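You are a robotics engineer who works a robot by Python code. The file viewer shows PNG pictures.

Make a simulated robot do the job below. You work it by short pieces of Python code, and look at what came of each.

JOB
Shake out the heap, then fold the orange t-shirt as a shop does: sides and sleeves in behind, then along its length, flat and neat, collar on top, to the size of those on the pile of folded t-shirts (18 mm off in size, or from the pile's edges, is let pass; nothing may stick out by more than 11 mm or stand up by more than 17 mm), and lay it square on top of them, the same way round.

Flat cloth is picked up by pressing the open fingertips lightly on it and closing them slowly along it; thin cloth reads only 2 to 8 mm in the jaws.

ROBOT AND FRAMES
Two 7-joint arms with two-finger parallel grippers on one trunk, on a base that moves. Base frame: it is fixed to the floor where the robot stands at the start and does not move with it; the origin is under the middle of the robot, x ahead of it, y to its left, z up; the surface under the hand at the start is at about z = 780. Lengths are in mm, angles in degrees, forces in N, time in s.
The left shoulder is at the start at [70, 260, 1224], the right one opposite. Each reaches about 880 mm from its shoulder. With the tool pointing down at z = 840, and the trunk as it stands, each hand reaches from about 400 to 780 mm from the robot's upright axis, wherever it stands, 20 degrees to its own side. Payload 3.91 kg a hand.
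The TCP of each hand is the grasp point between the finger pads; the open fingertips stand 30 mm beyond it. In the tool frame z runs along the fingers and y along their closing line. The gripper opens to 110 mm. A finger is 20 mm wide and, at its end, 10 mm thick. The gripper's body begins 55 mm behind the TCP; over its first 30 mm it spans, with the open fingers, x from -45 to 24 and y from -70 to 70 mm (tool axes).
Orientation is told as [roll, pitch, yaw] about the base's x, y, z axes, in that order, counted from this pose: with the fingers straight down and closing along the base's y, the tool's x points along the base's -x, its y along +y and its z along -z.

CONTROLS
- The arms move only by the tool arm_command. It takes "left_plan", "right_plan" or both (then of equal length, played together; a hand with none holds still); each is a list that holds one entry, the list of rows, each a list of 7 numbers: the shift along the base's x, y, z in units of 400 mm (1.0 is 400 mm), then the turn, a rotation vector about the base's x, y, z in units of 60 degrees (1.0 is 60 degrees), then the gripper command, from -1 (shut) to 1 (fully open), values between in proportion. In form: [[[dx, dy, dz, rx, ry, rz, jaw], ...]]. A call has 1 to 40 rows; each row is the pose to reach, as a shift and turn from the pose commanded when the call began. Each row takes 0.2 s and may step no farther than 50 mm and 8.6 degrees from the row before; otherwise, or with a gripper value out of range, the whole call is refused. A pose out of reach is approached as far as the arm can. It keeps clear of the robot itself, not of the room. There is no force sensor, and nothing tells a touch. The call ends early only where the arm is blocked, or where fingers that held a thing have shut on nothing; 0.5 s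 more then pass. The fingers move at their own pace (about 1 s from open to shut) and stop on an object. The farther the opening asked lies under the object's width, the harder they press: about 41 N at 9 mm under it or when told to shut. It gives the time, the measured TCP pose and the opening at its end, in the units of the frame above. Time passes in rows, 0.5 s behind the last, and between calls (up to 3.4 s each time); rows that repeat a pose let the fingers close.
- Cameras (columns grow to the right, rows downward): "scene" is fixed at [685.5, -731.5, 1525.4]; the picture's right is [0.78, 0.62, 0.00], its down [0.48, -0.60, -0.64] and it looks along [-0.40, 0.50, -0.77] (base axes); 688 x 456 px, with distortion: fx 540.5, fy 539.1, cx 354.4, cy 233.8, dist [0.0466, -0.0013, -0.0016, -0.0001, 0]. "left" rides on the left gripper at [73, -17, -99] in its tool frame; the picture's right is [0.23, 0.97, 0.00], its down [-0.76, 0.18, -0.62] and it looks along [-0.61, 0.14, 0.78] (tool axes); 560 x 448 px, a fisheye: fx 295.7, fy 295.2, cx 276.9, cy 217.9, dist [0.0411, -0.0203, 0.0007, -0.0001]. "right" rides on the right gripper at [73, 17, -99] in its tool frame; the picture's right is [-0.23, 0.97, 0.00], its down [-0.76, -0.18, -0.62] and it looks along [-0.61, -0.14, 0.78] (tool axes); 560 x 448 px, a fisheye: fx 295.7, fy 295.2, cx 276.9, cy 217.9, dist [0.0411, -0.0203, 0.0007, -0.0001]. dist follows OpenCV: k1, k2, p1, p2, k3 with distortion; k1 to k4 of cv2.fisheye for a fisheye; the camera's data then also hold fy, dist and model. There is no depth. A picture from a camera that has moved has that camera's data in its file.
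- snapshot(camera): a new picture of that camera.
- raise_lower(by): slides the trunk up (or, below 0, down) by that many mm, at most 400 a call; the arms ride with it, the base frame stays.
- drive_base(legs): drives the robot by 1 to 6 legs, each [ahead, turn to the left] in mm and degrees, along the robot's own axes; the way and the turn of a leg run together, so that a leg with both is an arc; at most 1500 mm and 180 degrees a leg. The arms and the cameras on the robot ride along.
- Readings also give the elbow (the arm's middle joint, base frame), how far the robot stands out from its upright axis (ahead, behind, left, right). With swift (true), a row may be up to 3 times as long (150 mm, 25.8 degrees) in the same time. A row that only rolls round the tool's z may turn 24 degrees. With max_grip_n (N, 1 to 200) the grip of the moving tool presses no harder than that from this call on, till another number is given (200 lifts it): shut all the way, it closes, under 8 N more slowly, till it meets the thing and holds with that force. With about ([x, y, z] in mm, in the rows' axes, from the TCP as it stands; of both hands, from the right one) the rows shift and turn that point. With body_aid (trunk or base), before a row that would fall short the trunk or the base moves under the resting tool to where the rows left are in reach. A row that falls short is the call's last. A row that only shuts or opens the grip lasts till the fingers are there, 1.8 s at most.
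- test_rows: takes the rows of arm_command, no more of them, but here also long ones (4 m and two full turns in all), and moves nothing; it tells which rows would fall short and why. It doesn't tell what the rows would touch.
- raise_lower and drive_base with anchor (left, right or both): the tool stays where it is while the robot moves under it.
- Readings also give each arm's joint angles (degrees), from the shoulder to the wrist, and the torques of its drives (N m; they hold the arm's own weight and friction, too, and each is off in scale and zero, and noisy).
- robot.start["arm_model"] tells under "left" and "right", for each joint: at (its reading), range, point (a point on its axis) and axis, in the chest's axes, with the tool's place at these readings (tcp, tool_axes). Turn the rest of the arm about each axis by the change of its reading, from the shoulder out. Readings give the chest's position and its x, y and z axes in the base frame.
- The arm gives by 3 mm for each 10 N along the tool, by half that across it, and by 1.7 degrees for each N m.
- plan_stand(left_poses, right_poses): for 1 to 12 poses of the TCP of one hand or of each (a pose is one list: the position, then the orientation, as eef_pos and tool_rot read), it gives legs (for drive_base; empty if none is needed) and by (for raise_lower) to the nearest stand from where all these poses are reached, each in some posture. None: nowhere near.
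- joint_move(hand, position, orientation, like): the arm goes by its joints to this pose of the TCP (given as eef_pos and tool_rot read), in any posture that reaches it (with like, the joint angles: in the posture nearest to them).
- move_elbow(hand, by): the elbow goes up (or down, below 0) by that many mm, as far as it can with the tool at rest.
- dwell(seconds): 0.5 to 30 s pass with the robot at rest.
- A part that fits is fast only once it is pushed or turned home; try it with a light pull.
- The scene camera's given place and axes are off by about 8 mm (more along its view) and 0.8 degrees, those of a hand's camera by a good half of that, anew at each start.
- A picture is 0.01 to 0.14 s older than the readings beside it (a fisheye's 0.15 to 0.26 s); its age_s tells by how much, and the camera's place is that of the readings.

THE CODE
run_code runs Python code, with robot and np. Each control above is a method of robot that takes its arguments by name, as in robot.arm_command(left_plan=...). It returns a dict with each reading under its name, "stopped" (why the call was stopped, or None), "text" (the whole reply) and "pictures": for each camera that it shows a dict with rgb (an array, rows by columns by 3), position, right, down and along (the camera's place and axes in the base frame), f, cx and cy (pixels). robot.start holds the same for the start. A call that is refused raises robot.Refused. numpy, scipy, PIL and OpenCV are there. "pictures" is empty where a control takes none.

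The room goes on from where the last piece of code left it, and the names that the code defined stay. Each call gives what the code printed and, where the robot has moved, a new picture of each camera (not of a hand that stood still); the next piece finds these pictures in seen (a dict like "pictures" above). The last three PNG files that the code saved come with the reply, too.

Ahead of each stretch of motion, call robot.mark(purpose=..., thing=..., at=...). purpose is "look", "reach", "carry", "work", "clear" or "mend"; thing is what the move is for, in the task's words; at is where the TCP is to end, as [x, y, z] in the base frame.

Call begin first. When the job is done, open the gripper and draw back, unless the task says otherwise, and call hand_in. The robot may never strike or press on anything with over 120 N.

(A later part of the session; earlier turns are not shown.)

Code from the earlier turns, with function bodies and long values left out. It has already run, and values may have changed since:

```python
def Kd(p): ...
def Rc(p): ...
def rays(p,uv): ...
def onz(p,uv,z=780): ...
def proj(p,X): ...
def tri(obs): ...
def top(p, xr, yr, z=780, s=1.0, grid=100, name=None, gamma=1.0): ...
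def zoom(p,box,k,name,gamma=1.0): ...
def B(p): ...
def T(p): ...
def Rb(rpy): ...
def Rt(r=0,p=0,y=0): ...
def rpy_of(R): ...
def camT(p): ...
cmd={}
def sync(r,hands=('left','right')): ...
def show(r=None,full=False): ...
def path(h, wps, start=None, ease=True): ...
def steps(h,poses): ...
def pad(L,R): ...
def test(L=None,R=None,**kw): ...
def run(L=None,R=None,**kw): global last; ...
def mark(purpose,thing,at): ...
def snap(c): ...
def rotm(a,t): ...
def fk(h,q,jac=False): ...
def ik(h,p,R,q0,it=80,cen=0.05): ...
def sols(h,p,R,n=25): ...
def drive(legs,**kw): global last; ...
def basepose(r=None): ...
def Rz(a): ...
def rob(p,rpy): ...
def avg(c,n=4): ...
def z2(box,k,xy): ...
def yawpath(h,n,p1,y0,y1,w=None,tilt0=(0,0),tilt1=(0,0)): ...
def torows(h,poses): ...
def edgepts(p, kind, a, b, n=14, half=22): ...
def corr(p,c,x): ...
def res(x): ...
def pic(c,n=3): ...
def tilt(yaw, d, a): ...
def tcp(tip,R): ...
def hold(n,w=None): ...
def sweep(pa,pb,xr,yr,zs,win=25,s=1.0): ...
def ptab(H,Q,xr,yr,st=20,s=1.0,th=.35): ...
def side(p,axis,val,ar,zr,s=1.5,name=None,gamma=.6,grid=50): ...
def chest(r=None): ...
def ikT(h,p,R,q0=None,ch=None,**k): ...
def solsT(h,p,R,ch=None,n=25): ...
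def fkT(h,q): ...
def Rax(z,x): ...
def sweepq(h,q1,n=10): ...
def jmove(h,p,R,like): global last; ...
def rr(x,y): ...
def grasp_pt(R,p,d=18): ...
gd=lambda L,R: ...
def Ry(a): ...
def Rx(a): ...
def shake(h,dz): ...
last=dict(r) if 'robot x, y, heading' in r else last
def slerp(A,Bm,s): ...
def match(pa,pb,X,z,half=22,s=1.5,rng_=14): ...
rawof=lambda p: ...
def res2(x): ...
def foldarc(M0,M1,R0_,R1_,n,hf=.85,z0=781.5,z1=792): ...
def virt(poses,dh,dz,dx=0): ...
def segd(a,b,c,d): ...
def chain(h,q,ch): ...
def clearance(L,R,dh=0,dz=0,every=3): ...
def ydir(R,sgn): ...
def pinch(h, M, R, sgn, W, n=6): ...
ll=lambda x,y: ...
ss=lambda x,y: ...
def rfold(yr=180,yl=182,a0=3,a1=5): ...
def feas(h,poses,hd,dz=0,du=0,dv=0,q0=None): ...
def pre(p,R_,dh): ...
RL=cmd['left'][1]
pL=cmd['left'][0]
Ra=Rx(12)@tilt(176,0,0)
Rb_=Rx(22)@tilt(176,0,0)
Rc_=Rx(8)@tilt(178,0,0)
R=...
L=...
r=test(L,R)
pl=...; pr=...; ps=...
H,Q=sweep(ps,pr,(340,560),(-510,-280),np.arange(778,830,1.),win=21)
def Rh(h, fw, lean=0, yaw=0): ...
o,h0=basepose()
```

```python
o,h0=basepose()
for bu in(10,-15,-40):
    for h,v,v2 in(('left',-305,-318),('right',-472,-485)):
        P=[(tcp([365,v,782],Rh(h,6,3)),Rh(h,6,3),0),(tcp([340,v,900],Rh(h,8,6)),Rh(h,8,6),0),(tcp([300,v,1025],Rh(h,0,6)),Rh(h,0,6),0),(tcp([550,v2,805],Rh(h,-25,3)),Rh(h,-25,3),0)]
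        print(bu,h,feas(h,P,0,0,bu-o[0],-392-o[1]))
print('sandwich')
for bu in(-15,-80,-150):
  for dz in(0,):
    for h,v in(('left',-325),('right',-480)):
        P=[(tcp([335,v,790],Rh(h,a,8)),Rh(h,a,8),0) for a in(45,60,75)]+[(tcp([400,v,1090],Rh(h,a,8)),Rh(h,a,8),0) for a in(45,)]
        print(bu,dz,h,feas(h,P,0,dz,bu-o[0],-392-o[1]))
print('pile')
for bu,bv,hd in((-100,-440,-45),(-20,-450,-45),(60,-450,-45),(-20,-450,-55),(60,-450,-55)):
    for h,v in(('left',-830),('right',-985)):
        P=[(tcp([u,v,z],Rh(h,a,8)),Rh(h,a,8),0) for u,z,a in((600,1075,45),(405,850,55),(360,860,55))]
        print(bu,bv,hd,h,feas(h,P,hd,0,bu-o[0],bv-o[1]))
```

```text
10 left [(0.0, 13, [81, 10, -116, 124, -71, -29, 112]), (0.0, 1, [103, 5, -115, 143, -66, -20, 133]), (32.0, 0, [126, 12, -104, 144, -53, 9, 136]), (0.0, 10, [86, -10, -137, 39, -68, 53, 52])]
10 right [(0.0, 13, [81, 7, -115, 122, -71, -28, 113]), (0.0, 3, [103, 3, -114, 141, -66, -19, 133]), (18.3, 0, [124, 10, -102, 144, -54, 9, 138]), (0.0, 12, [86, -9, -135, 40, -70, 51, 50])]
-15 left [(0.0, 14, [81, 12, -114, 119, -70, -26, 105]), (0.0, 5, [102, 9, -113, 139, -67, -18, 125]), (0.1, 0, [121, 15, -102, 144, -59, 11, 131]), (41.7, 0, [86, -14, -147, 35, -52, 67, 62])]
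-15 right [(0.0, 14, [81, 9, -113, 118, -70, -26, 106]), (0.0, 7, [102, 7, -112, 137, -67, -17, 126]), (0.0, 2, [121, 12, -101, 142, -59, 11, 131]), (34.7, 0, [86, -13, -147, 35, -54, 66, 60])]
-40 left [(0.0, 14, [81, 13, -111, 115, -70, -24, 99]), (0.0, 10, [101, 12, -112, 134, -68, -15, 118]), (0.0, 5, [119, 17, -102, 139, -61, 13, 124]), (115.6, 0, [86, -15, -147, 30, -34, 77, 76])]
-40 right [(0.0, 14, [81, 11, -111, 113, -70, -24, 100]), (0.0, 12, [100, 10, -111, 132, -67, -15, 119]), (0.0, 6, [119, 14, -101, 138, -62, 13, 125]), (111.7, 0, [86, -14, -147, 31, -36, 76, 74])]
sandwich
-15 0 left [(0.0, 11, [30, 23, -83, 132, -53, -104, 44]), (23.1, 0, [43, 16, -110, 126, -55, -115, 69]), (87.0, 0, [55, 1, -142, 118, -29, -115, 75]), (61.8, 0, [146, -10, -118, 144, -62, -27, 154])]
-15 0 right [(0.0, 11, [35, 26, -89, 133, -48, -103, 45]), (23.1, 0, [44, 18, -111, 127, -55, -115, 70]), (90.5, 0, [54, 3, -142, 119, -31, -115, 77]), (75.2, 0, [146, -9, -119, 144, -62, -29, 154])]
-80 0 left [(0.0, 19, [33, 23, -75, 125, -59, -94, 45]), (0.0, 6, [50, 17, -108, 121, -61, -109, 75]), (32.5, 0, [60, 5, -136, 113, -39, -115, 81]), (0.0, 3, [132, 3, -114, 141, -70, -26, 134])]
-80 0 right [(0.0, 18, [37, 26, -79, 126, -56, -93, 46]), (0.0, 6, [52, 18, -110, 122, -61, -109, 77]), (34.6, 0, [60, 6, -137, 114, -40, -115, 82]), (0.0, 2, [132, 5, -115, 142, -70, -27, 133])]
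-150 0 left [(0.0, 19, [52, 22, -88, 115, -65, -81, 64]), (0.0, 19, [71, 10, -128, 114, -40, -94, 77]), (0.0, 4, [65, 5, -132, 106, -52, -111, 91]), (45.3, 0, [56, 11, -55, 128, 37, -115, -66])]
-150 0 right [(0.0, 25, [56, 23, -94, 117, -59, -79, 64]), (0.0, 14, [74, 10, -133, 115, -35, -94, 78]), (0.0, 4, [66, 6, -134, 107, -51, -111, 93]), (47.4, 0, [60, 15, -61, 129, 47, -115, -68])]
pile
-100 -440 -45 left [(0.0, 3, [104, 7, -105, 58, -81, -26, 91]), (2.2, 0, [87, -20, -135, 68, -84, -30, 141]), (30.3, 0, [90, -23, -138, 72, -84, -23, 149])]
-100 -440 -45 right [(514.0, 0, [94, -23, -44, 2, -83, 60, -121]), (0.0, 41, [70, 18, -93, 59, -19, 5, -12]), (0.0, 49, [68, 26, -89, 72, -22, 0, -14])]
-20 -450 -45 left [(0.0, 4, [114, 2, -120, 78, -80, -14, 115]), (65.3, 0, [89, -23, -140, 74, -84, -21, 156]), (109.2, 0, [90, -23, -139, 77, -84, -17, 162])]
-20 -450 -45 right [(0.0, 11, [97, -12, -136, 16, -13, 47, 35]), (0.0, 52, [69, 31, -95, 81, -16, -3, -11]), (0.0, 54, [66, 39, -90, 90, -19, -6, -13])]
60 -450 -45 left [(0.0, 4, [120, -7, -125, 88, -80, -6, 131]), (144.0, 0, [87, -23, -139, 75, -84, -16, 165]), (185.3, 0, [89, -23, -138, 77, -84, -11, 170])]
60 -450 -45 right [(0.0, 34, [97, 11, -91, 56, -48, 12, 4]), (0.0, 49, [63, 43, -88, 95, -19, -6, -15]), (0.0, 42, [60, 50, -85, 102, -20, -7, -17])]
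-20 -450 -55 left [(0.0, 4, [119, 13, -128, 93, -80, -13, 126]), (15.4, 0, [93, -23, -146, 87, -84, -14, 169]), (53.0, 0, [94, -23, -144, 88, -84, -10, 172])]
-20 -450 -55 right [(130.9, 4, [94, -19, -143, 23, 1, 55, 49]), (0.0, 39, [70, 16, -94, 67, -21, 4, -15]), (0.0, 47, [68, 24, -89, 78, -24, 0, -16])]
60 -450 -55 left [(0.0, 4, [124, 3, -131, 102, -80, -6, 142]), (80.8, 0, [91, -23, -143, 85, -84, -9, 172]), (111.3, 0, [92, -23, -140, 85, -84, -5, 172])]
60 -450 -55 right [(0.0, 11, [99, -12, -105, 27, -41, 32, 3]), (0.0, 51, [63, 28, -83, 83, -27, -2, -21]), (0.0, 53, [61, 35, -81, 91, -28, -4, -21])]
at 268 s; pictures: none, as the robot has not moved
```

```python
o,h0=basepose();dh=-h0
leg=[-139,dh]
o2=o+Rz(h0+dh/2)@np.array([leg[0],0,0]);print(o2)
def pre2(p,R_): return o+Rz(-dh)@(np.array(p,float)-o2),Rz(-dh)@R_
pl_,Rl_=pre2([385,-295,915],Rh('left',0,5));pr_,Rr_=pre2([385,-482,915],Rh('right',0,5))
print(pl_,pr_)
R=path('right',[(7,[468,-550,935],tilt(125,0,0),40),(8,pr_,Rr_,46)])
L=path('left',[(7,[680,-385,935],tilt(215,0,0),40),(8,pl_,Rl_,46)])
r=test(L,R);clearance(L,R,every=2)
```

```text
[  -4.93431083 -384.78390737    0.        ]
[ 530.2645198  -448.15479841  915.        ] [ 470.0008348  -625.17821006  915.        ]
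left 15 max step (np.float64(27.6), np.float64(6.4))
right 15 max step (np.float64(28.8), np.float64(10.2))
every row is in reach
0 min axis gap 224 [3, 4] [([99, 28, -113, 84, -64, 12, -11], np.float64(0.0)), ([98, -16, -102, 107, -66, 1, 18], np.float64(0.0))]
2 min axis gap 228 [3, 4] [([99, 29, -111, 90, -67, 8, 2], np.float64(0.0)), ([100, -12, -105, 113, -66, 0, 32], np.float64(0.0))]
4 min axis gap 256 [3, 4] [([100, 28, -111, 97, -70, 6, 21], np.float64(0.0)), ([101, -5, -108, 118, -66, 0, 51], np.float64(0.0))]
6 min axis gap 265 [1, 2] [([101, 27, -113, 104, -70, 5, 40], np.float64(0.0)), ([103, -1, -110, 121, -66, 1, 66], np.float64(0.0))]
8 min axis gap 249 [3, 3] [([101, 26, -112, 112, -69, 3, 59], np.float64(0.0)), ([102, 4, -111, 123, -65, -1, 79], np.float64(0.0))]
10 min axis gap 220 [3, 3] [([99, 22, -111, 119, -67, -1, 81], np.float64(0.0)), ([101, 9, -112, 124, -64, -3, 92], np.float64(0.0))]
12 min axis gap 196 [3, 3] [([98, 18, -111, 124, -66, -4, 100], np.float64(0.0)), ([99, 13, -112, 125, -64, -5, 103], np.float64(0.0))]
14 min axis gap 187 [3, 3] [([98, 15, -111, 125, -65, -6, 107], np.float64(0.0)), ([99, 15, -112, 125, -64, -6, 107], np.float64(0.0))]
14 min axis gap 187 [3, 3] [([98, 15, -111, 125, -65, -6, 107], np.float64(0.0)), ([98, 15, -112, 125, -64, -6, 107], np.float64(0.0))]
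at 268 s; pictures: scene
```

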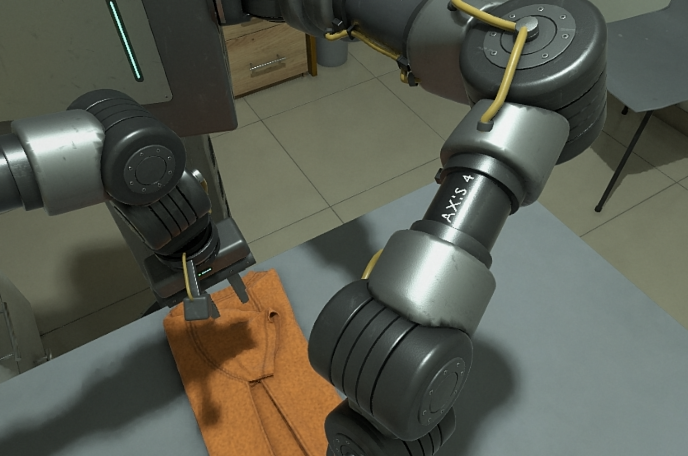

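```python
R=path('right',[(9,[468,-550,935],tilt(127,0,0),40),(9,pr_,Rr_,46)])
L=path('left',[(9,[670,-385,935],tilt(217,0,0),40),(9,pl_,Rl_,46)])
print(steps('left',L),steps('right',R))
prA=pr
mark('reach','shoulders of the orange t-shirt',[385,-482,915]);r=run(L,R)
if not r.get('bad'):
    pl0=pic('left');pr0=pic('right')
    drive([[-139,dh]]);show()
    ps=pic('scene');pl=pic('left');pr=pic('right')
    top(ps,(300,750),(-600,-220),788,2.5,50,'a.png',.8)
    top(pl,(310,520),(-520,-260),788,4,50,'b.png',.7)
    top(pr,(310,520),(-520,-260),788,4,50,'c.png',.7)
```

```text
(np.float64(23.2), np.float64(5.3)) (np.float64(22.6), np.float64(8.2))
left pos [ 385.6 -293.9  914.5] rpy [  0.   -5.  -89.8] w 45.4 | cmd [ 385.6 -293.9  914.5] q [95.9, 15.8, -108.5, 124.9, -68.1, -6.4, 107.1] elbow [ 435.  -54. 1252.]
right pos [ 386.  -480.5  914.8] rpy [ 0.2 -5.1 90.3] w 45.4 | cmd [ 386.  -480.5  914.8] q [96.7, 15.2, -109.4, 124.6, -66.9, -6.0, 107.0] elbow [ 436. -719. 1256.]
t 274.6 stopped None base [  -6.8 -390.7] 0.1 chest z 1223.3
at 275 s; pictures: scene, right, left, a.png, b.png, c.png
```

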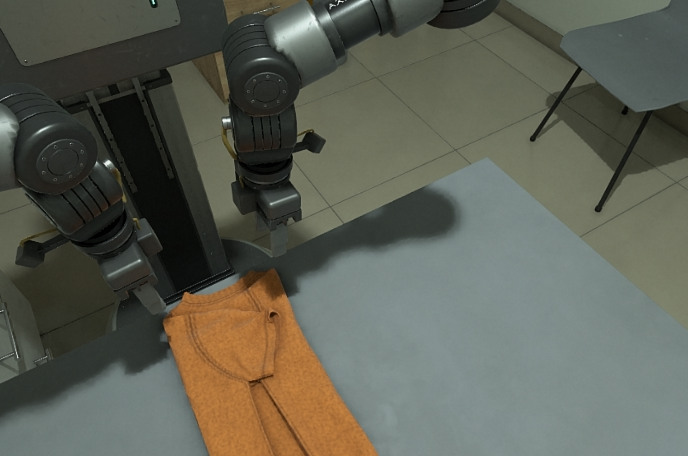

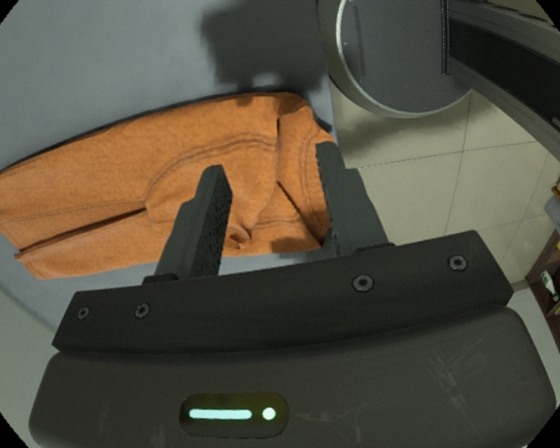

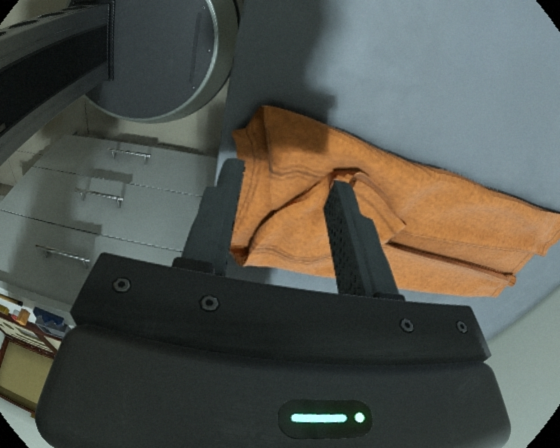

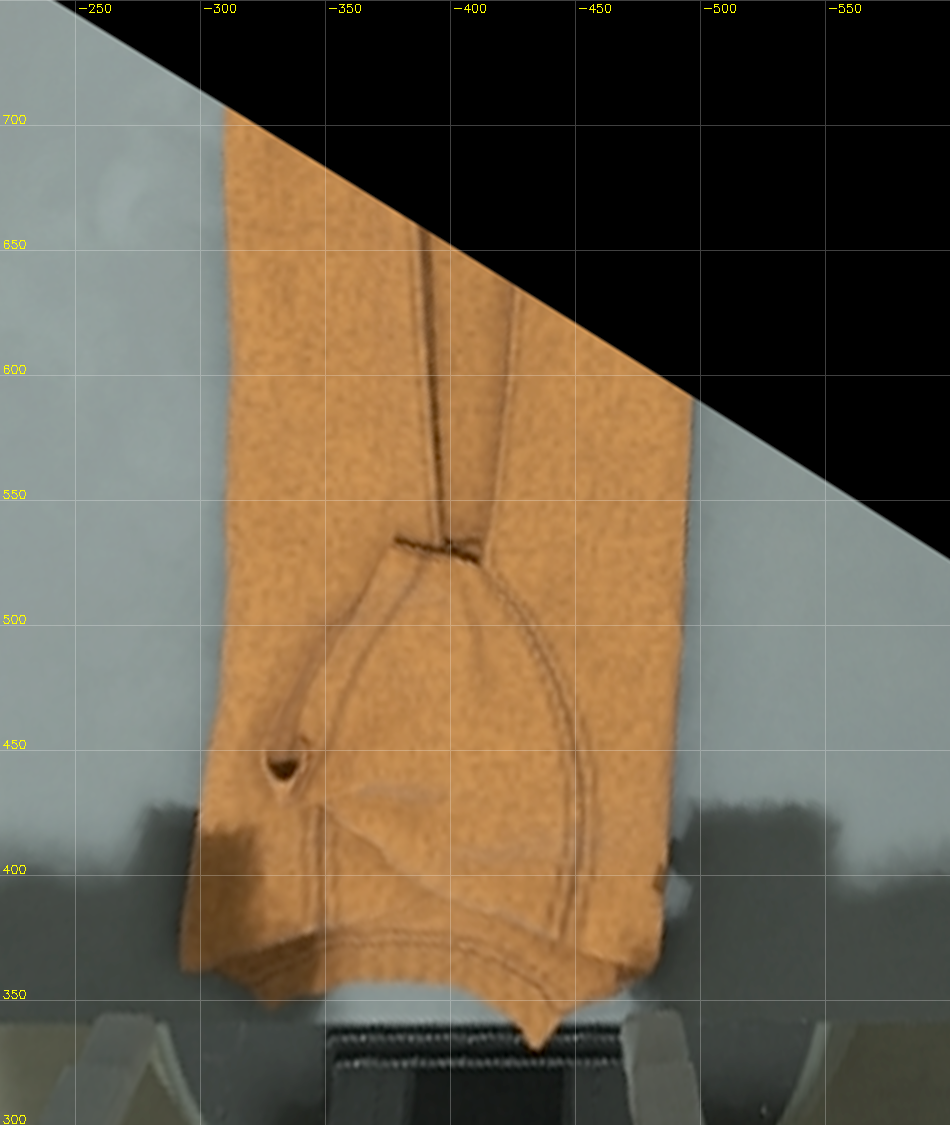

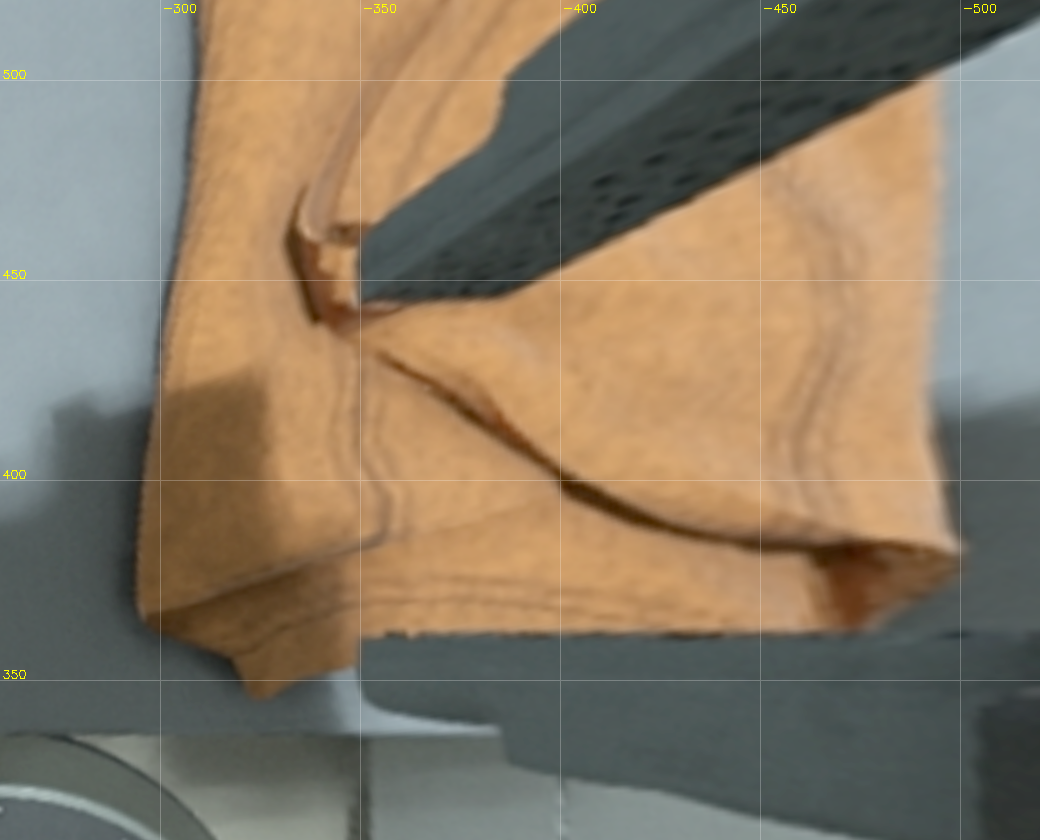

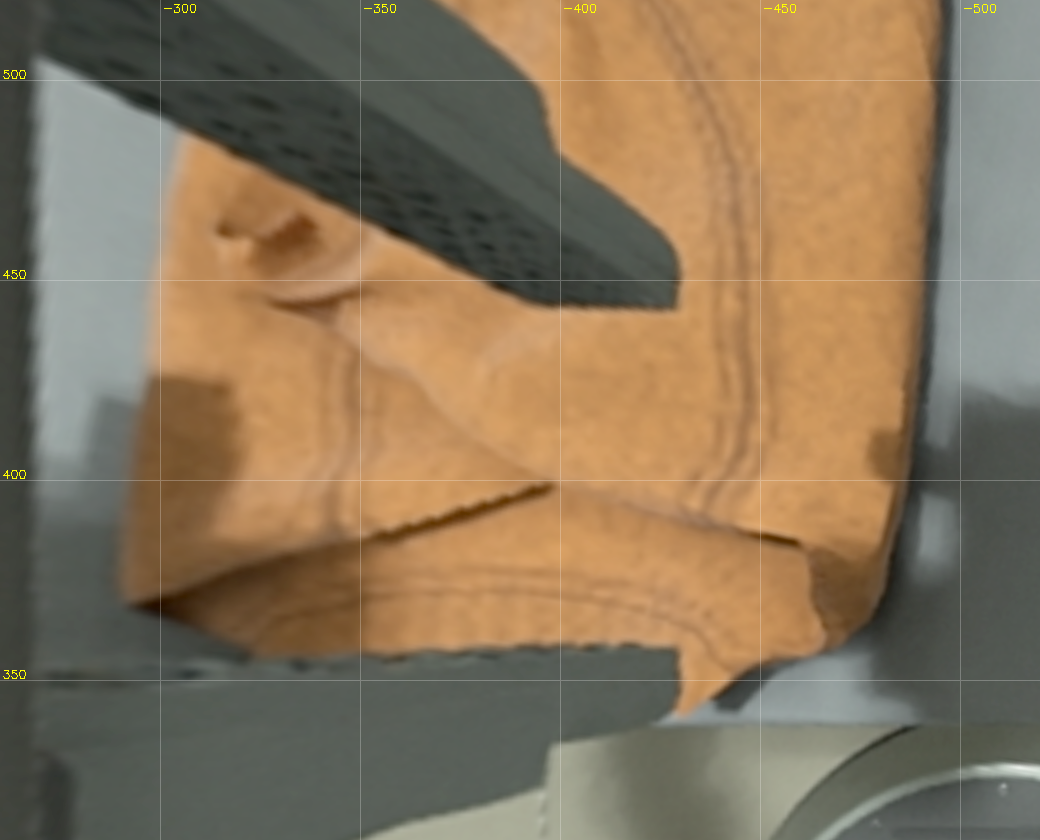

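```python
H,Q=sweep(pl,pr,(340,450),(-510,-280),np.arange(778,830,1.),win=15)
ptab(H,Q,(340,450),(-510,-280),st=10,th=.3)
H,Q=sweep(prA,pr,(340,560),(-510,-280),np.arange(778,830,1.),win=19)
ptab(H,Q,(340,560),(-510,-280),st=12,th=.35)
zoom(pr,(180,60,380,270),5,'a.png',.6);zoom(pl,(200,80,420,290),5,'b.png',.6)
```

```text
-285  -295  -305  -315  -325  -335  -345  -355  -365  -375  -385  -395  -405  -415  -425  -435  -445  -455  -465  -475  -485  -495  -505
  445   781   796   810   816   804   813   823   795   788   825   778   778     .     .   826   824   814   819   802   823   812   811   813
  435   783   809   809   794   805   789   818   793   796   800   783     .     .   829   825   802   802   818   801   821   813   812   796
  425   784   808   810   792   793   795   824   816   793   796   800   823   808   798   800   800   800   786   799   805   812   812   800
  415   778   786   796   792   793   794   789   822   822   796   796   823   785   799   787   796   816   797   804   796   814   784   784
  405   786   793   819   819   792   793   809   813   794   797   795   826   793   812   789   795   816   818   823   798   797   794   787
  395   786   804   819   819   822   793   780   813   798   798   825   828   792   789   788   783   785   789   807   798   796   814   787
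  385   804   791   819   820   798   794   788   788   797   798   798   794   793   793   784   784   784   788   789   799   815   806   806
  375   804   804   795   795   796   795   785   829   791   808   809   815   778   783   783   787   783   788   790   802   824   816   784
  365   785     .   798   827   827   806   813   821   829     .   815   799   800   826   819   812   829   809   802   823   823   817   813
  355   778   779   782   827     .     .   791     .     .   822   821     .   803   824   820   817   815   813   802   782   781   817   814
  345     .   826   778   827     .     .     .   780   778   823     .     .   801   820   819   804   814   815   816   819   794   796   813
       -286  -298  -310  -322  -334  -346  -358  -370  -382  -394  -406  -418  -430  -442  -454  -466  -478  -490  -502
  554     .     .   805   808   829   789   789   789   778     .     .     .     .     .     .     .     .     .     .
  542   809   809   825   829   829     .   789     .   800   786     .   795   795     .     .     .     .     .     .
  530   799   799   814     .     .     .     .     .   800   800   796   795   795   829     .     .   792   809     .
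  518   794   799     .     .     .     .     .     .   797   798   799   797   796   795   793   792   796   788   791
  506   794     .     .   805     .     .     .     .     .     .   799   797   796   796   829     .   797   795   795
  494     .   793     .   805     .     .     .     .     .     .   829   797   796   797   829     .   787   794   794
  482   780   794     .     .     .     .     .     .     .     .   784     .     .   797   798   797   798   794   794
  470   780   805     .   829   829     .     .     .     .     .   786     .     .   799   800   800   800   796   796
  458     .     .   797   829   829     .     .     .   788   829   829     .     .   803   804   804   801   795   797
  446     .   795   797   782   807   806   804   821     .   826   808   809   815   805   805   805   803   796   798
  434   801   796   795   793     .   791   791   803   812   816   812     .     .   805   805   804   802   796   798
  422     .   804   797   794   798   791   801   800   804     .   804     .   799   801   802   801   801   796   798
  410   799   803   823   797   797   790   790   793   803     .     .     .   803     .   800     .     .   796     .
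  398   786   778   817   808   787   796   796   795   820     .     .   797   804   812     .   802     .   829   797
  386   790   810   829   804   802   796   797   798     .     .     .     .     .   807   813   814   790   791     .
  374     .     .   827   829   819   800   800   784   812     .     .     .     .   805   816   816     .   791   828
  362   813     .   826   827   829   827   800     .   807   828     .     .     .   796   805   809     .   824   778
  350     .     .     .     .     .     .     .     .     .   799     .   779   786     .     .   790     .     .   785
at 275 s; pictures: a.png, b.png
```

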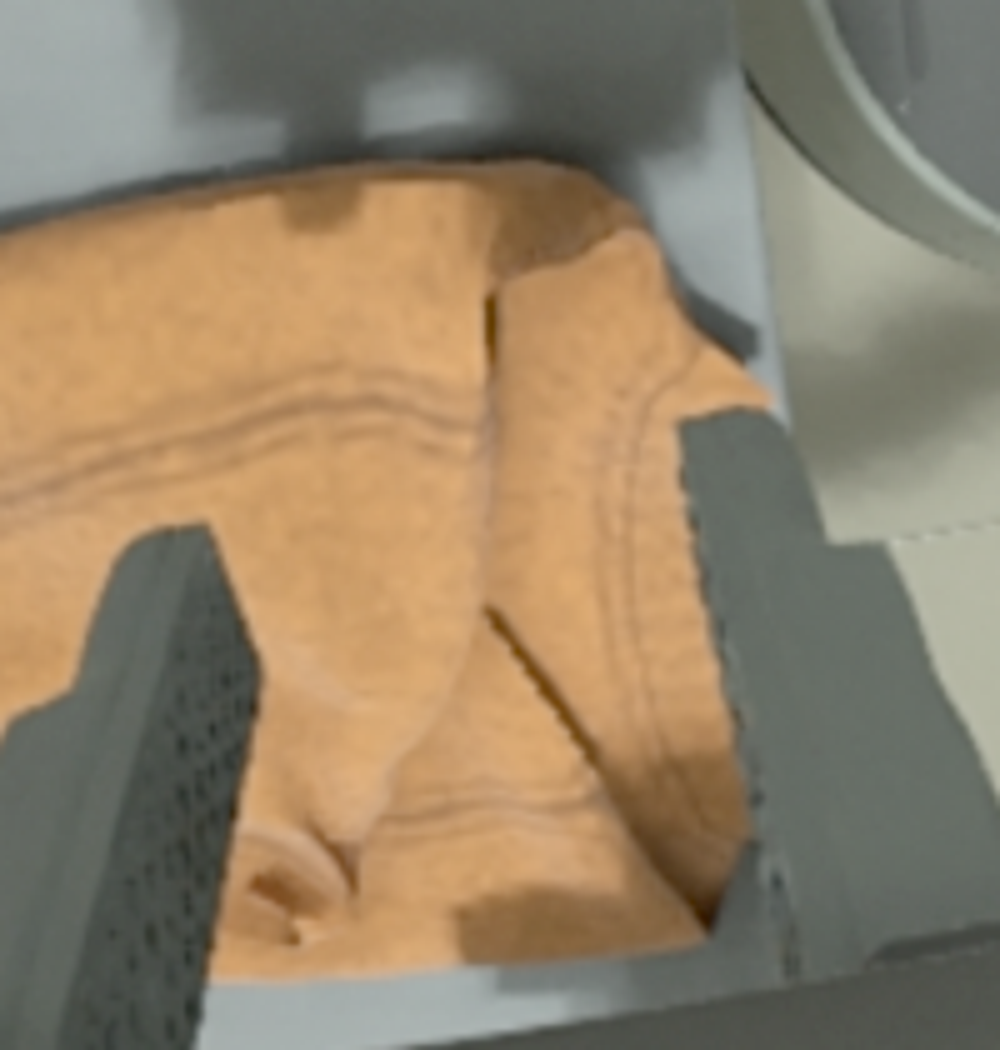

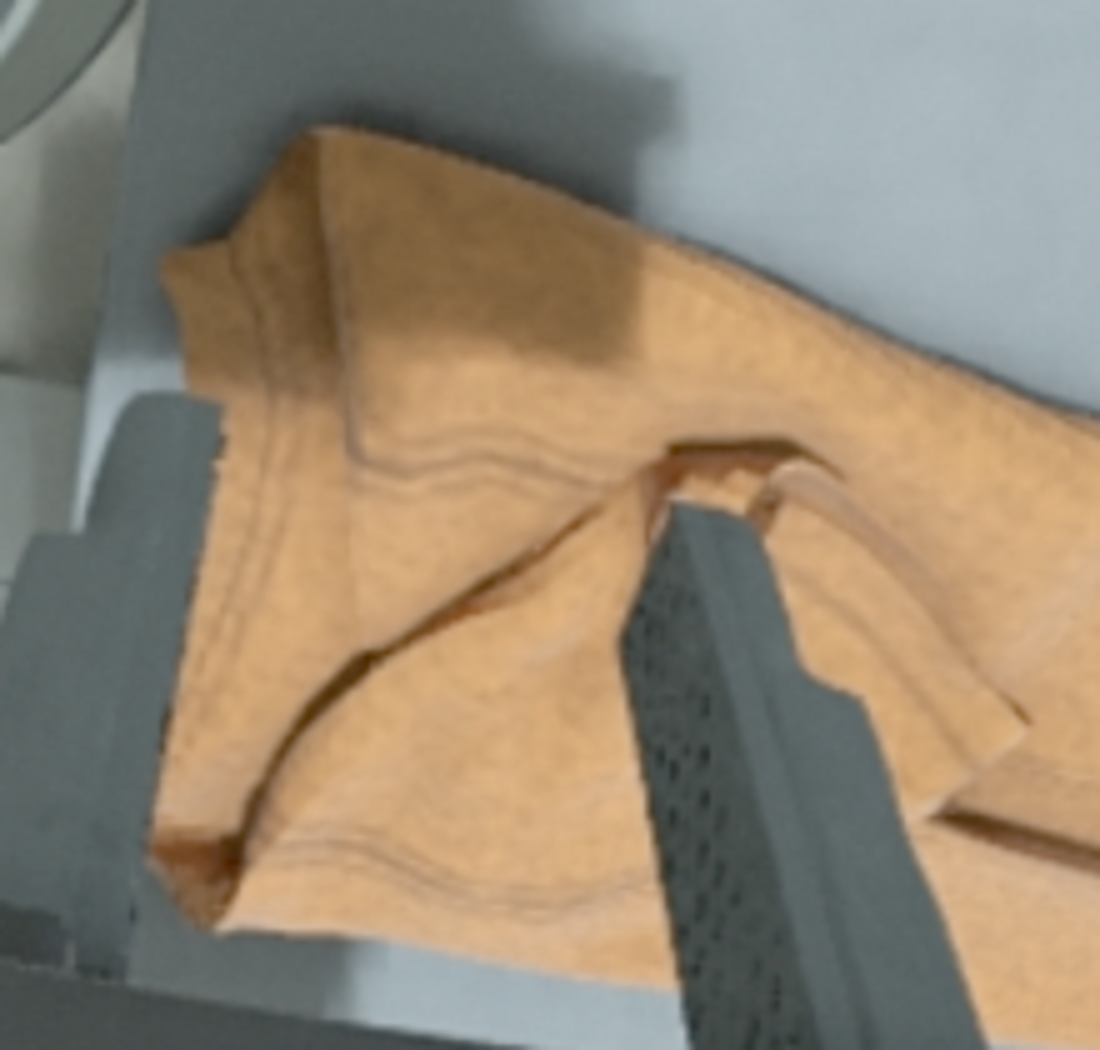

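```python
def eup(R_):
    y=R_[:,1].copy();return y if (y[0]+y[2])>0 else -y
def at_up(P,R_,W): return (tcp(np.array(P,float)-eup(R_)*max(W,3)/2,R_),R_,W)
G={'left':(402,-307),'right':(406,-470)}
A={};Bq={}
for h in G:
    u,v=G[h];R42=Rh(h,42,4);R50=Rh(h,50,4)
    a=at_up([u-4,v,822],Rh(h,38,4),108);b=at_up([u,v,783.2],R42,108)
    A[h]=path(h,[(8,)+a,(4,)+b])
    seq=[]
    for i in range(1,9):
        s=i/8;s=s*s*(3-2*s);seq.append(at_up([u+(329-u)*s,v,783.2],Rh(h,42+8*s,4),108-48*s))
    for i in range(1,7): seq.append(at_up([329,v,783.2+.5*i],R50,60*(1-i/6)))
    Bq[h]=seq+[seq[-1]]
    print(h,[np.round((p+30*R_[:,2]-eup(R_)*w/2)[[0,2]]).tolist() for p,R_,w in A[h][5:]+Bq[h]])
r=test(A['left']+Bq['left'],A['right']+Bq['right']);clearance(A['left']+Bq['left'],A['right']+Bq['right'],every=4)
```

```text
left [[320.0, 792.0], [315.0, 772.0], [313.0, 756.0], [315.0, 742.0], [318.0, 727.0], [321.0, 716.0], [322.0, 711.0], [321.0, 712.0], [317.0, 714.0], [313.0, 718.0], [307.0, 723.0], [301.0, 728.0], [296.0, 732.0], [292.0, 736.0], [290.0, 737.0], [297.0, 745.0], [303.0, 754.0], [310.0, 762.0], [316.0, 770.0], [323.0, 778.0], [328.0, 785.0], [328.0, 785.0]]
right [[323.0, 792.0], [319.0, 772.0], [317.0, 756.0], [319.0, 742.0], [322.0, 727.0], [325.0, 716.0], [326.0, 711.0], [324.0, 712.0], [321.0, 714.0], [315.0, 718.0], [309.0, 723.0], [303.0, 728.0], [297.0, 732.0], [292.0, 736.0], [290.0, 737.0], [297.0, 745.0], [303.0, 754.0], [310.0, 762.0], [316.0, 770.0], [323.0, 778.0], [328.0, 785.0], [328.0, 785.0]]
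left 27 max step (np.float64(19.1), np.float64(6.7))
right 27 max step (np.float64(18.8), np.float64(6.8))
left hand would fall short: row 6, 7, 8, 9, 10, 11, 12, 13, 14, 15, 16, 17, 18, 19, 20, 21, 22, 23, 24, 25, 26, 27 (row 6: the arm would meet the other arm; short by 18.0 mm and 6.0 degrees; another posture of the arm reaches the last pose; with body_aid the robot looks for a place from which the rows are in reach)
right hand would fall short: row 7, 8, 9, 10, 11, 12, 13, 14, 15, 16, 17, 18, 19, 20, 21, 22, 23, 24, 25, 26, 27 (row 7: joint 2, 5 at its end (1 is at the shoulder); short by 13.0 mm and 4.0 degrees; another posture of the arm reaches the last pose; with body_aid the robot looks for a place from which the rows are in reach)
0 min axis gap 186 [3, 3] [([97, 15, -111, 126, -66, -9, 109], np.float64(0.0)), ([97, 14, -111, 126, -66, -8, 108], np.float64(0.0))]
4 min axis gap 122 [1, 1] [([94, -10, -131, 136, -75, -44, 147], np.float64(0.0)), ([94, -9, -130, 135, -75, -44, 145], np.float64(0.0))]
8 min axis gap 87 [1, 1] [([79, -23, -147, 129, -84, -55, 172], np.float64(60.6)), ([79, -23, -147, 128, -84, -55, 172], np.float64(57.1))]
12 min axis gap 53 [1, 1] [([72, -23, -147, 122, -84, -57, 172], np.float64(86.4)), ([73, -23, -147, 121, -84, -57, 172], np.float64(83.1))]
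16 min axis gap 92 [1, 1] [([68, -23, -147, 130, -84, -57, 172], np.float64(149.4)), ([68, -23, -147, 130, -84, -56, 172], np.float64(148.3))]
20 min axis gap 120 [1, 1] [([70, -23, -147, 135, -84, -62, 172], np.float64(149.5)), ([70, -23, -147, 135, -84, -62, 172], np.float64(152.1))]
24 min axis gap 151 [3, 3] [([67, -2, -147, 130, 15, -114, 49], np.float64(26.0)), ([78, -23, -147, 137, -84, -64, 172], np.float64(113.6))]
26 min axis gap 159 [3, 3] [([59, 9, -134, 130, -7, -114, 50], np.float64(0.0)), ([81, -23, -147, 137, -84, -65, 172], np.float64(99.8))]
at 275 s; pictures: scene
```

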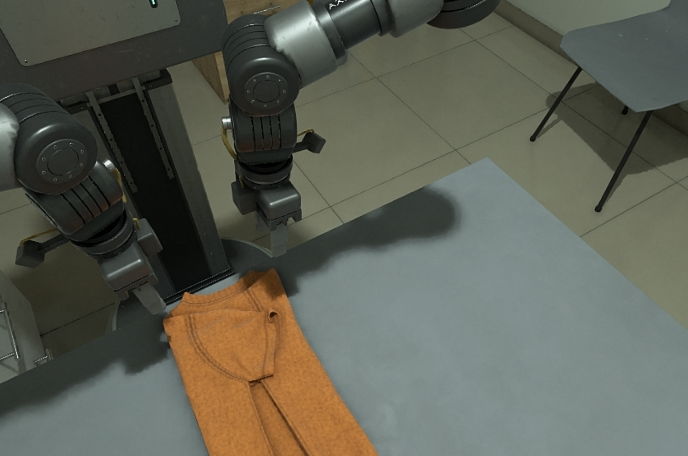

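```python
G={'left':(393,-307,50),'right':(398,-470,54)}
A={};Bq={}
for h in G:
    u,v,W=G[h];R3=Rh(h,2.5,2)
    A[h]=path(h,[(7,)+at_up([u,v,783.5],R3,W)])
    Bq[h]=[at_up([u,v,783.5-.1*i],R3,W*(1-i/7)) for i in range(1,8)];Bq[h].append(Bq[h][-1])
r=test(A['left']+Bq['left'],A['right']+Bq['right'])
if 'short' not in r['text']:
    mark('reach','shoulders of the orange t-shirt',A['right'][-1][0]);run(A['left'],A['right']);show()
    pl=pic('left');pr=pic('right');ps=pic('scene')
    zoom(pl,(150,60,450,290),3,'b.png',.6);zoom(pr,(110,60,410,290),3,'c.png',.6)
```

```text
left 15 max step (np.float64(22.3), np.float64(0.8))
right 15 max step (np.float64(22.2), np.float64(0.9))
every row is in reach
left pos [ 365.9 -305.3  813.1] rpy [  2.4  -2.1 -89.9] w 48.5 | cmd [ 366.7 -306.   812.4] q [83.0, 9.5, -115.4, 117.1, -67.5, -20.9, 105.4] elbow [ 437.  -93. 1165.]
right pos [ 368.9 -470.   813.5] rpy [-2.6 -2.  90.1] w 54.4 | cmd [ 369.7 -471.   812.3] q [84.4, 8.6, -117.2, 116.8, -65.6, -20.3, 105.6] elbow [ 440. -677. 1173.]
t 276.5 stopped None base [  -6.8 -390.7] 0.1 chest z 1224.5
at 276 s; pictures: scene, right, left, b.png, c.png
```

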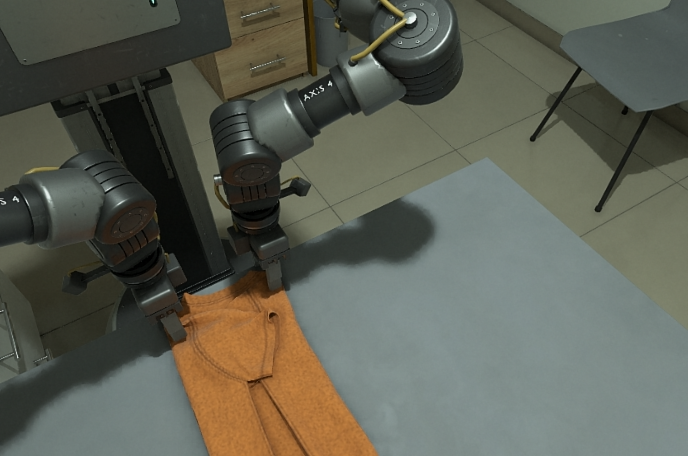

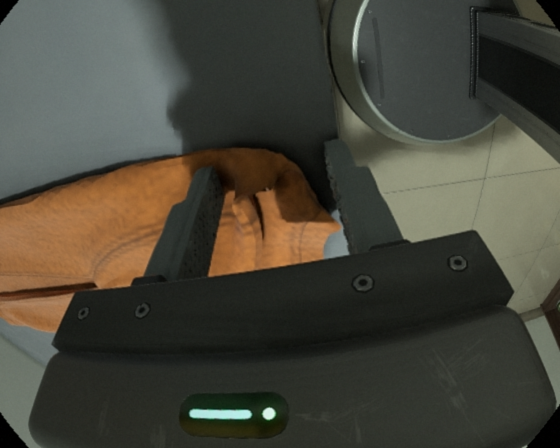

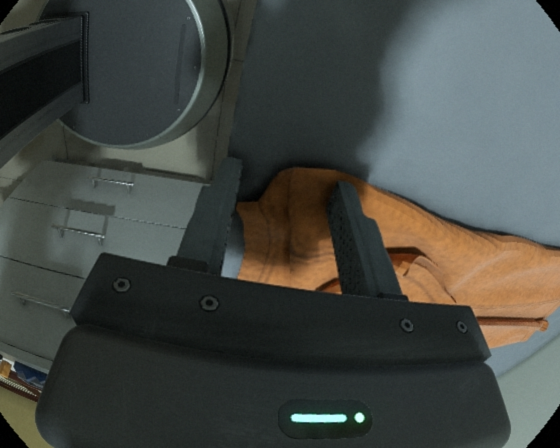

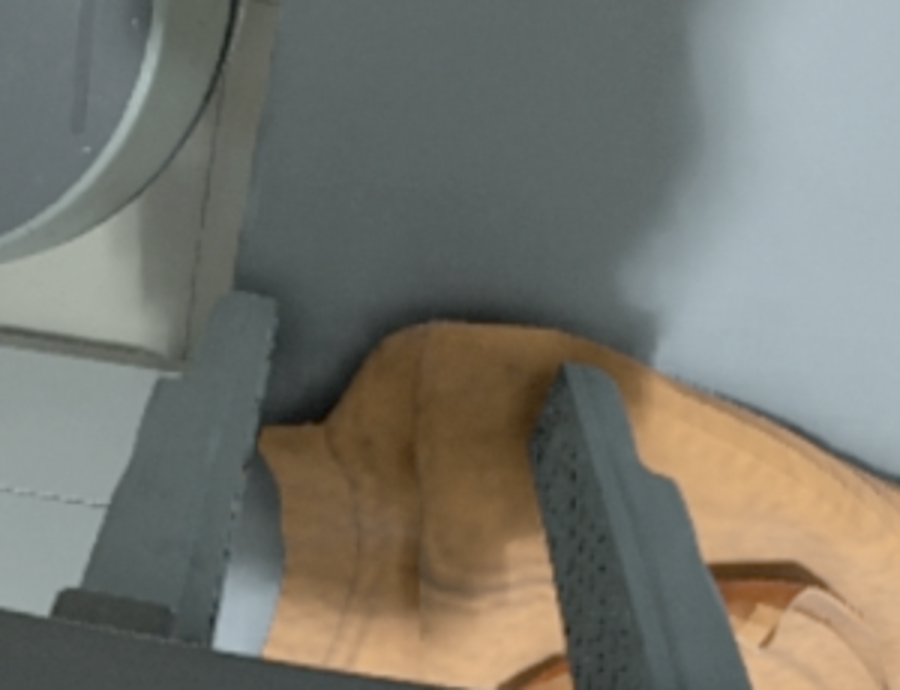

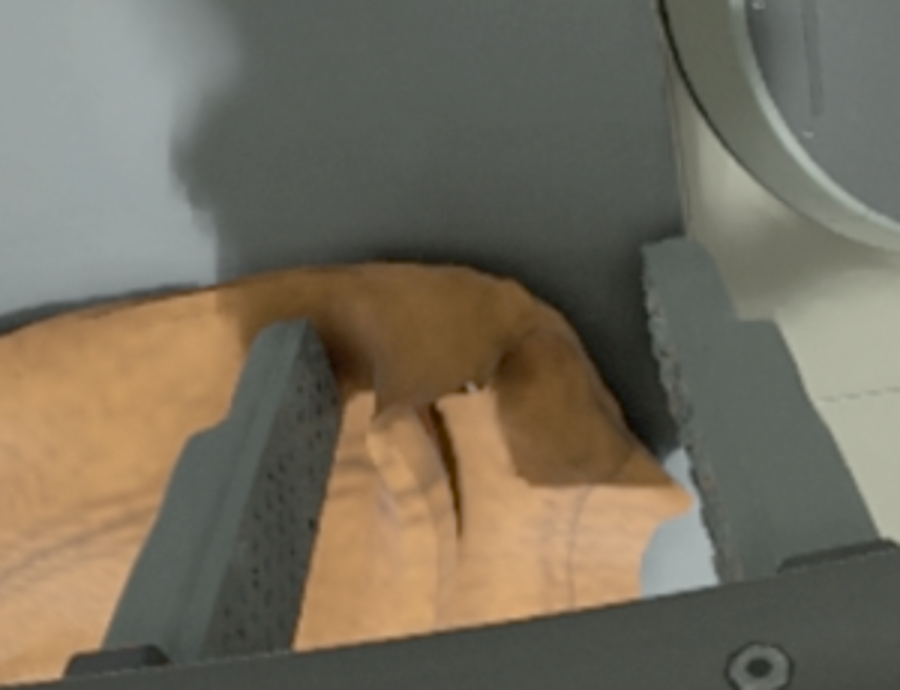

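```python
mark('reach','shoulders of the orange t-shirt',Bq['right'][-1][0]);run(Bq['left'],Bq['right']);show()
pl=pic('left');pr=pic('right');ps=pic('scene')
zoom(pl,(150,60,450,290),3,'b.png',.6);zoom(pr,(110,60,410,290),3,'c.png',.6);zoom(ps,(140,230,340,400),5,'a.png',.7)
```

```text
left pos [ 388.3 -305.4  813.6] rpy [  2.5  -2.1 -90.1] w 3.1 | cmd [ 390.2 -306.   812.7] q [84.1, 10.1, -115.6, 113.4, -65.8, -18.5, 100.8] elbow [ 438.  -89. 1172.]
right pos [ 393.  -470.6  814.5] rpy [-2.7 -1.9 90.1] w 8.0 | cmd [ 395.2 -471.   812.7] q [85.0, 9.7, -116.5, 112.8, -64.9, -17.9, 100.8] elbow [ 440. -685. 1177.]
t 278.2 stopped None base [  -6.8 -390.7] 0.1 chest z 1223.5
at 279 s; pictures: scene, right, left, b.png, c.png, a.png
```

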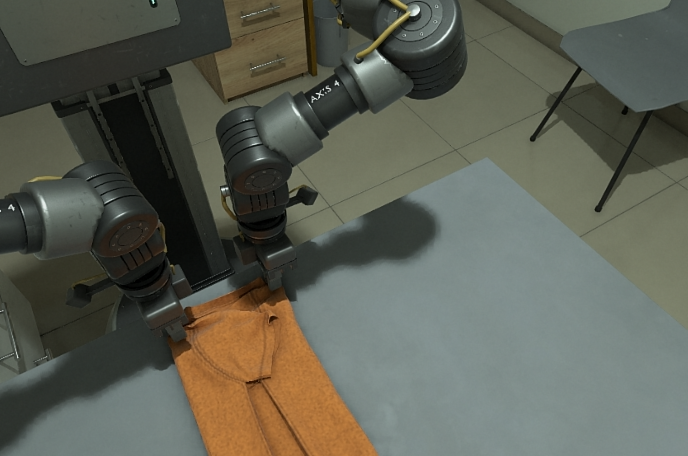

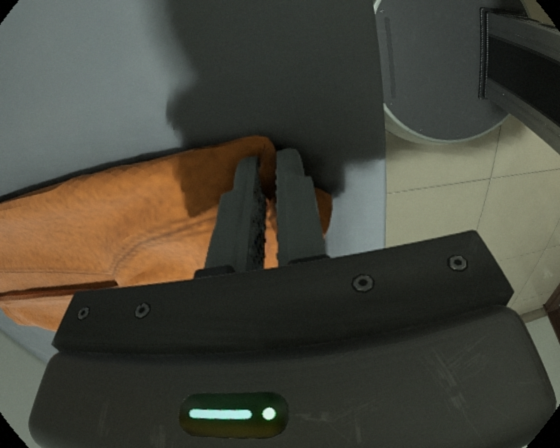

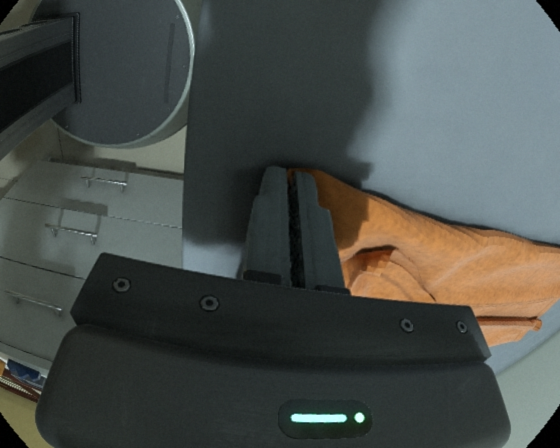

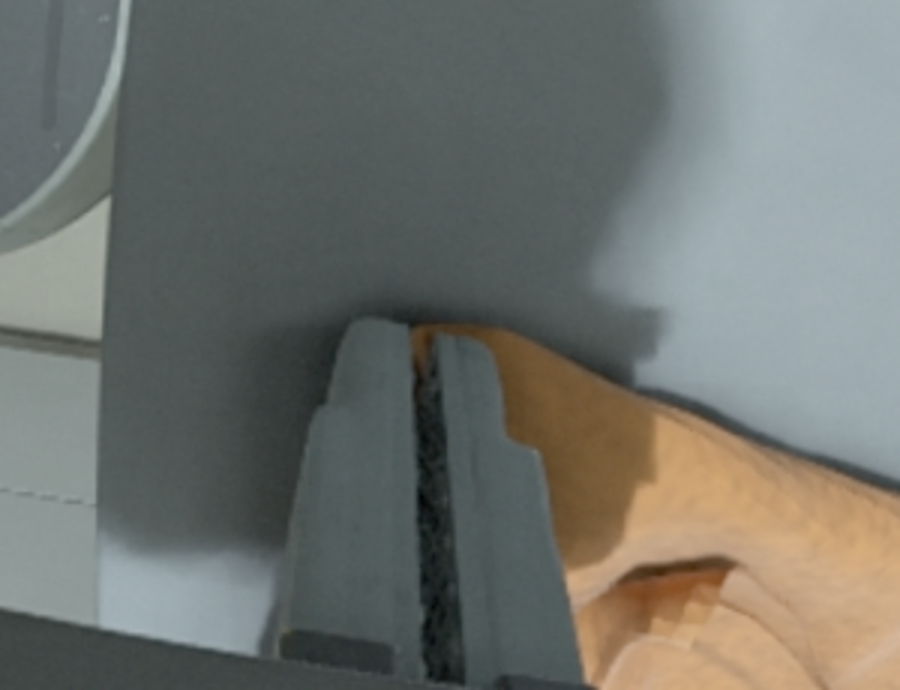

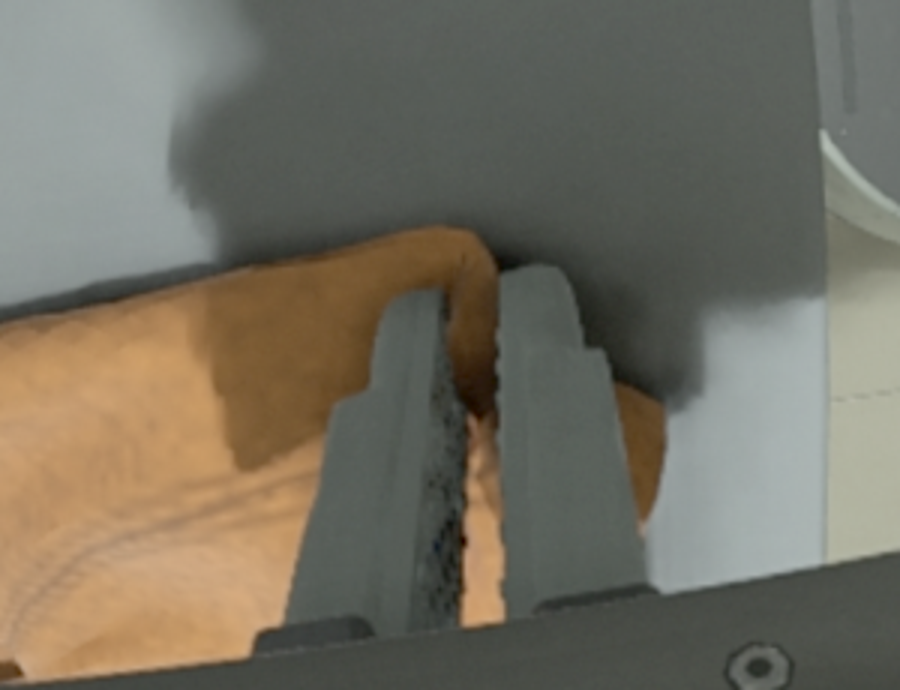

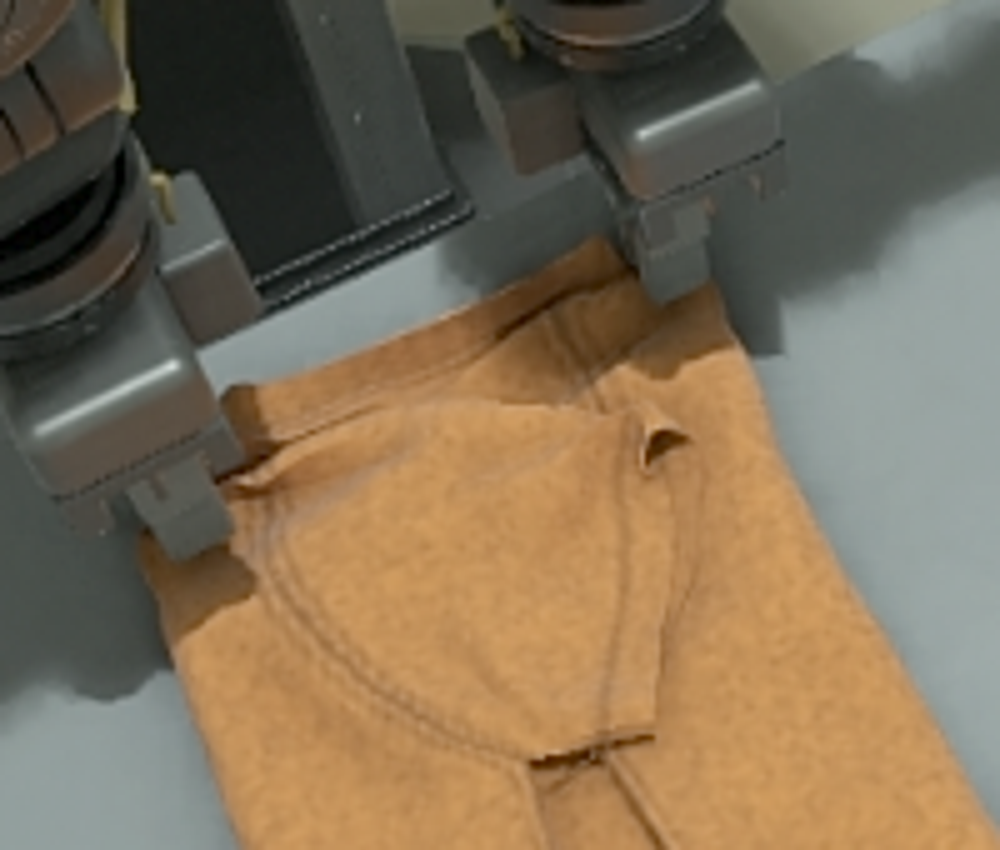

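```python
P={}
for h,v,du in(('left',-308,-2),('right',-472,2)):
    P[h]=path(h,[(4,tcp([378+du,v,830],Rh(h,8,3)),Rh(h,8,3),0),(5,tcp([345+du,v,920],Rh(h,6,5)),Rh(h,6,5),0),(5,tcp([325+du,v,990],Rh(h,0,6)),Rh(h,0,6),0)])
r=test(P['left'],P['right'])
if 'short' not in r['text']:
    mark('work','length fold of the orange t-shirt',P['right'][-1][0]);run(P['left'],P['right']);show()
    pl=pic('left');pr=pic('right');ps=pic('scene')
    zoom(ps,(100,130,440,456),3,'a.png',.7);zoom(pl,(0,0,560,448),2,'b.png',.6);zoom(pr,(0,0,560,448),2,'c.png',.6)
```

```text
left 14 max step (np.float64(20.7), np.float64(1.9))
right 14 max step (np.float64(20.7), np.float64(1.9))
every row is in reach
left pos [ 322.4 -305.  1020. ] rpy [  0.3  -5.9 -90. ] w 3.1 | cmd [ 323.  -304.9 1019.8] q [112.5, 12.7, -101.3, 141.0, -64.6, 5.3, 128.3] elbow [ 413.  -74. 1362.]
right pos [ 326.4 -475.3 1020. ] rpy [-0.1 -6.  90. ] w 4.6 | cmd [ 327.  -475.1 1019.8] q [110.6, 13.9, -99.1, 140.7, -67.3, 5.9, 127.4] elbow [ 418. -710. 1351.]
t 281.9 stopped None base [  -6.8 -390.7] 0.1 chest z 1223.9
at 282 s; pictures: scene, right, left, a.png, b.png, c.png
```

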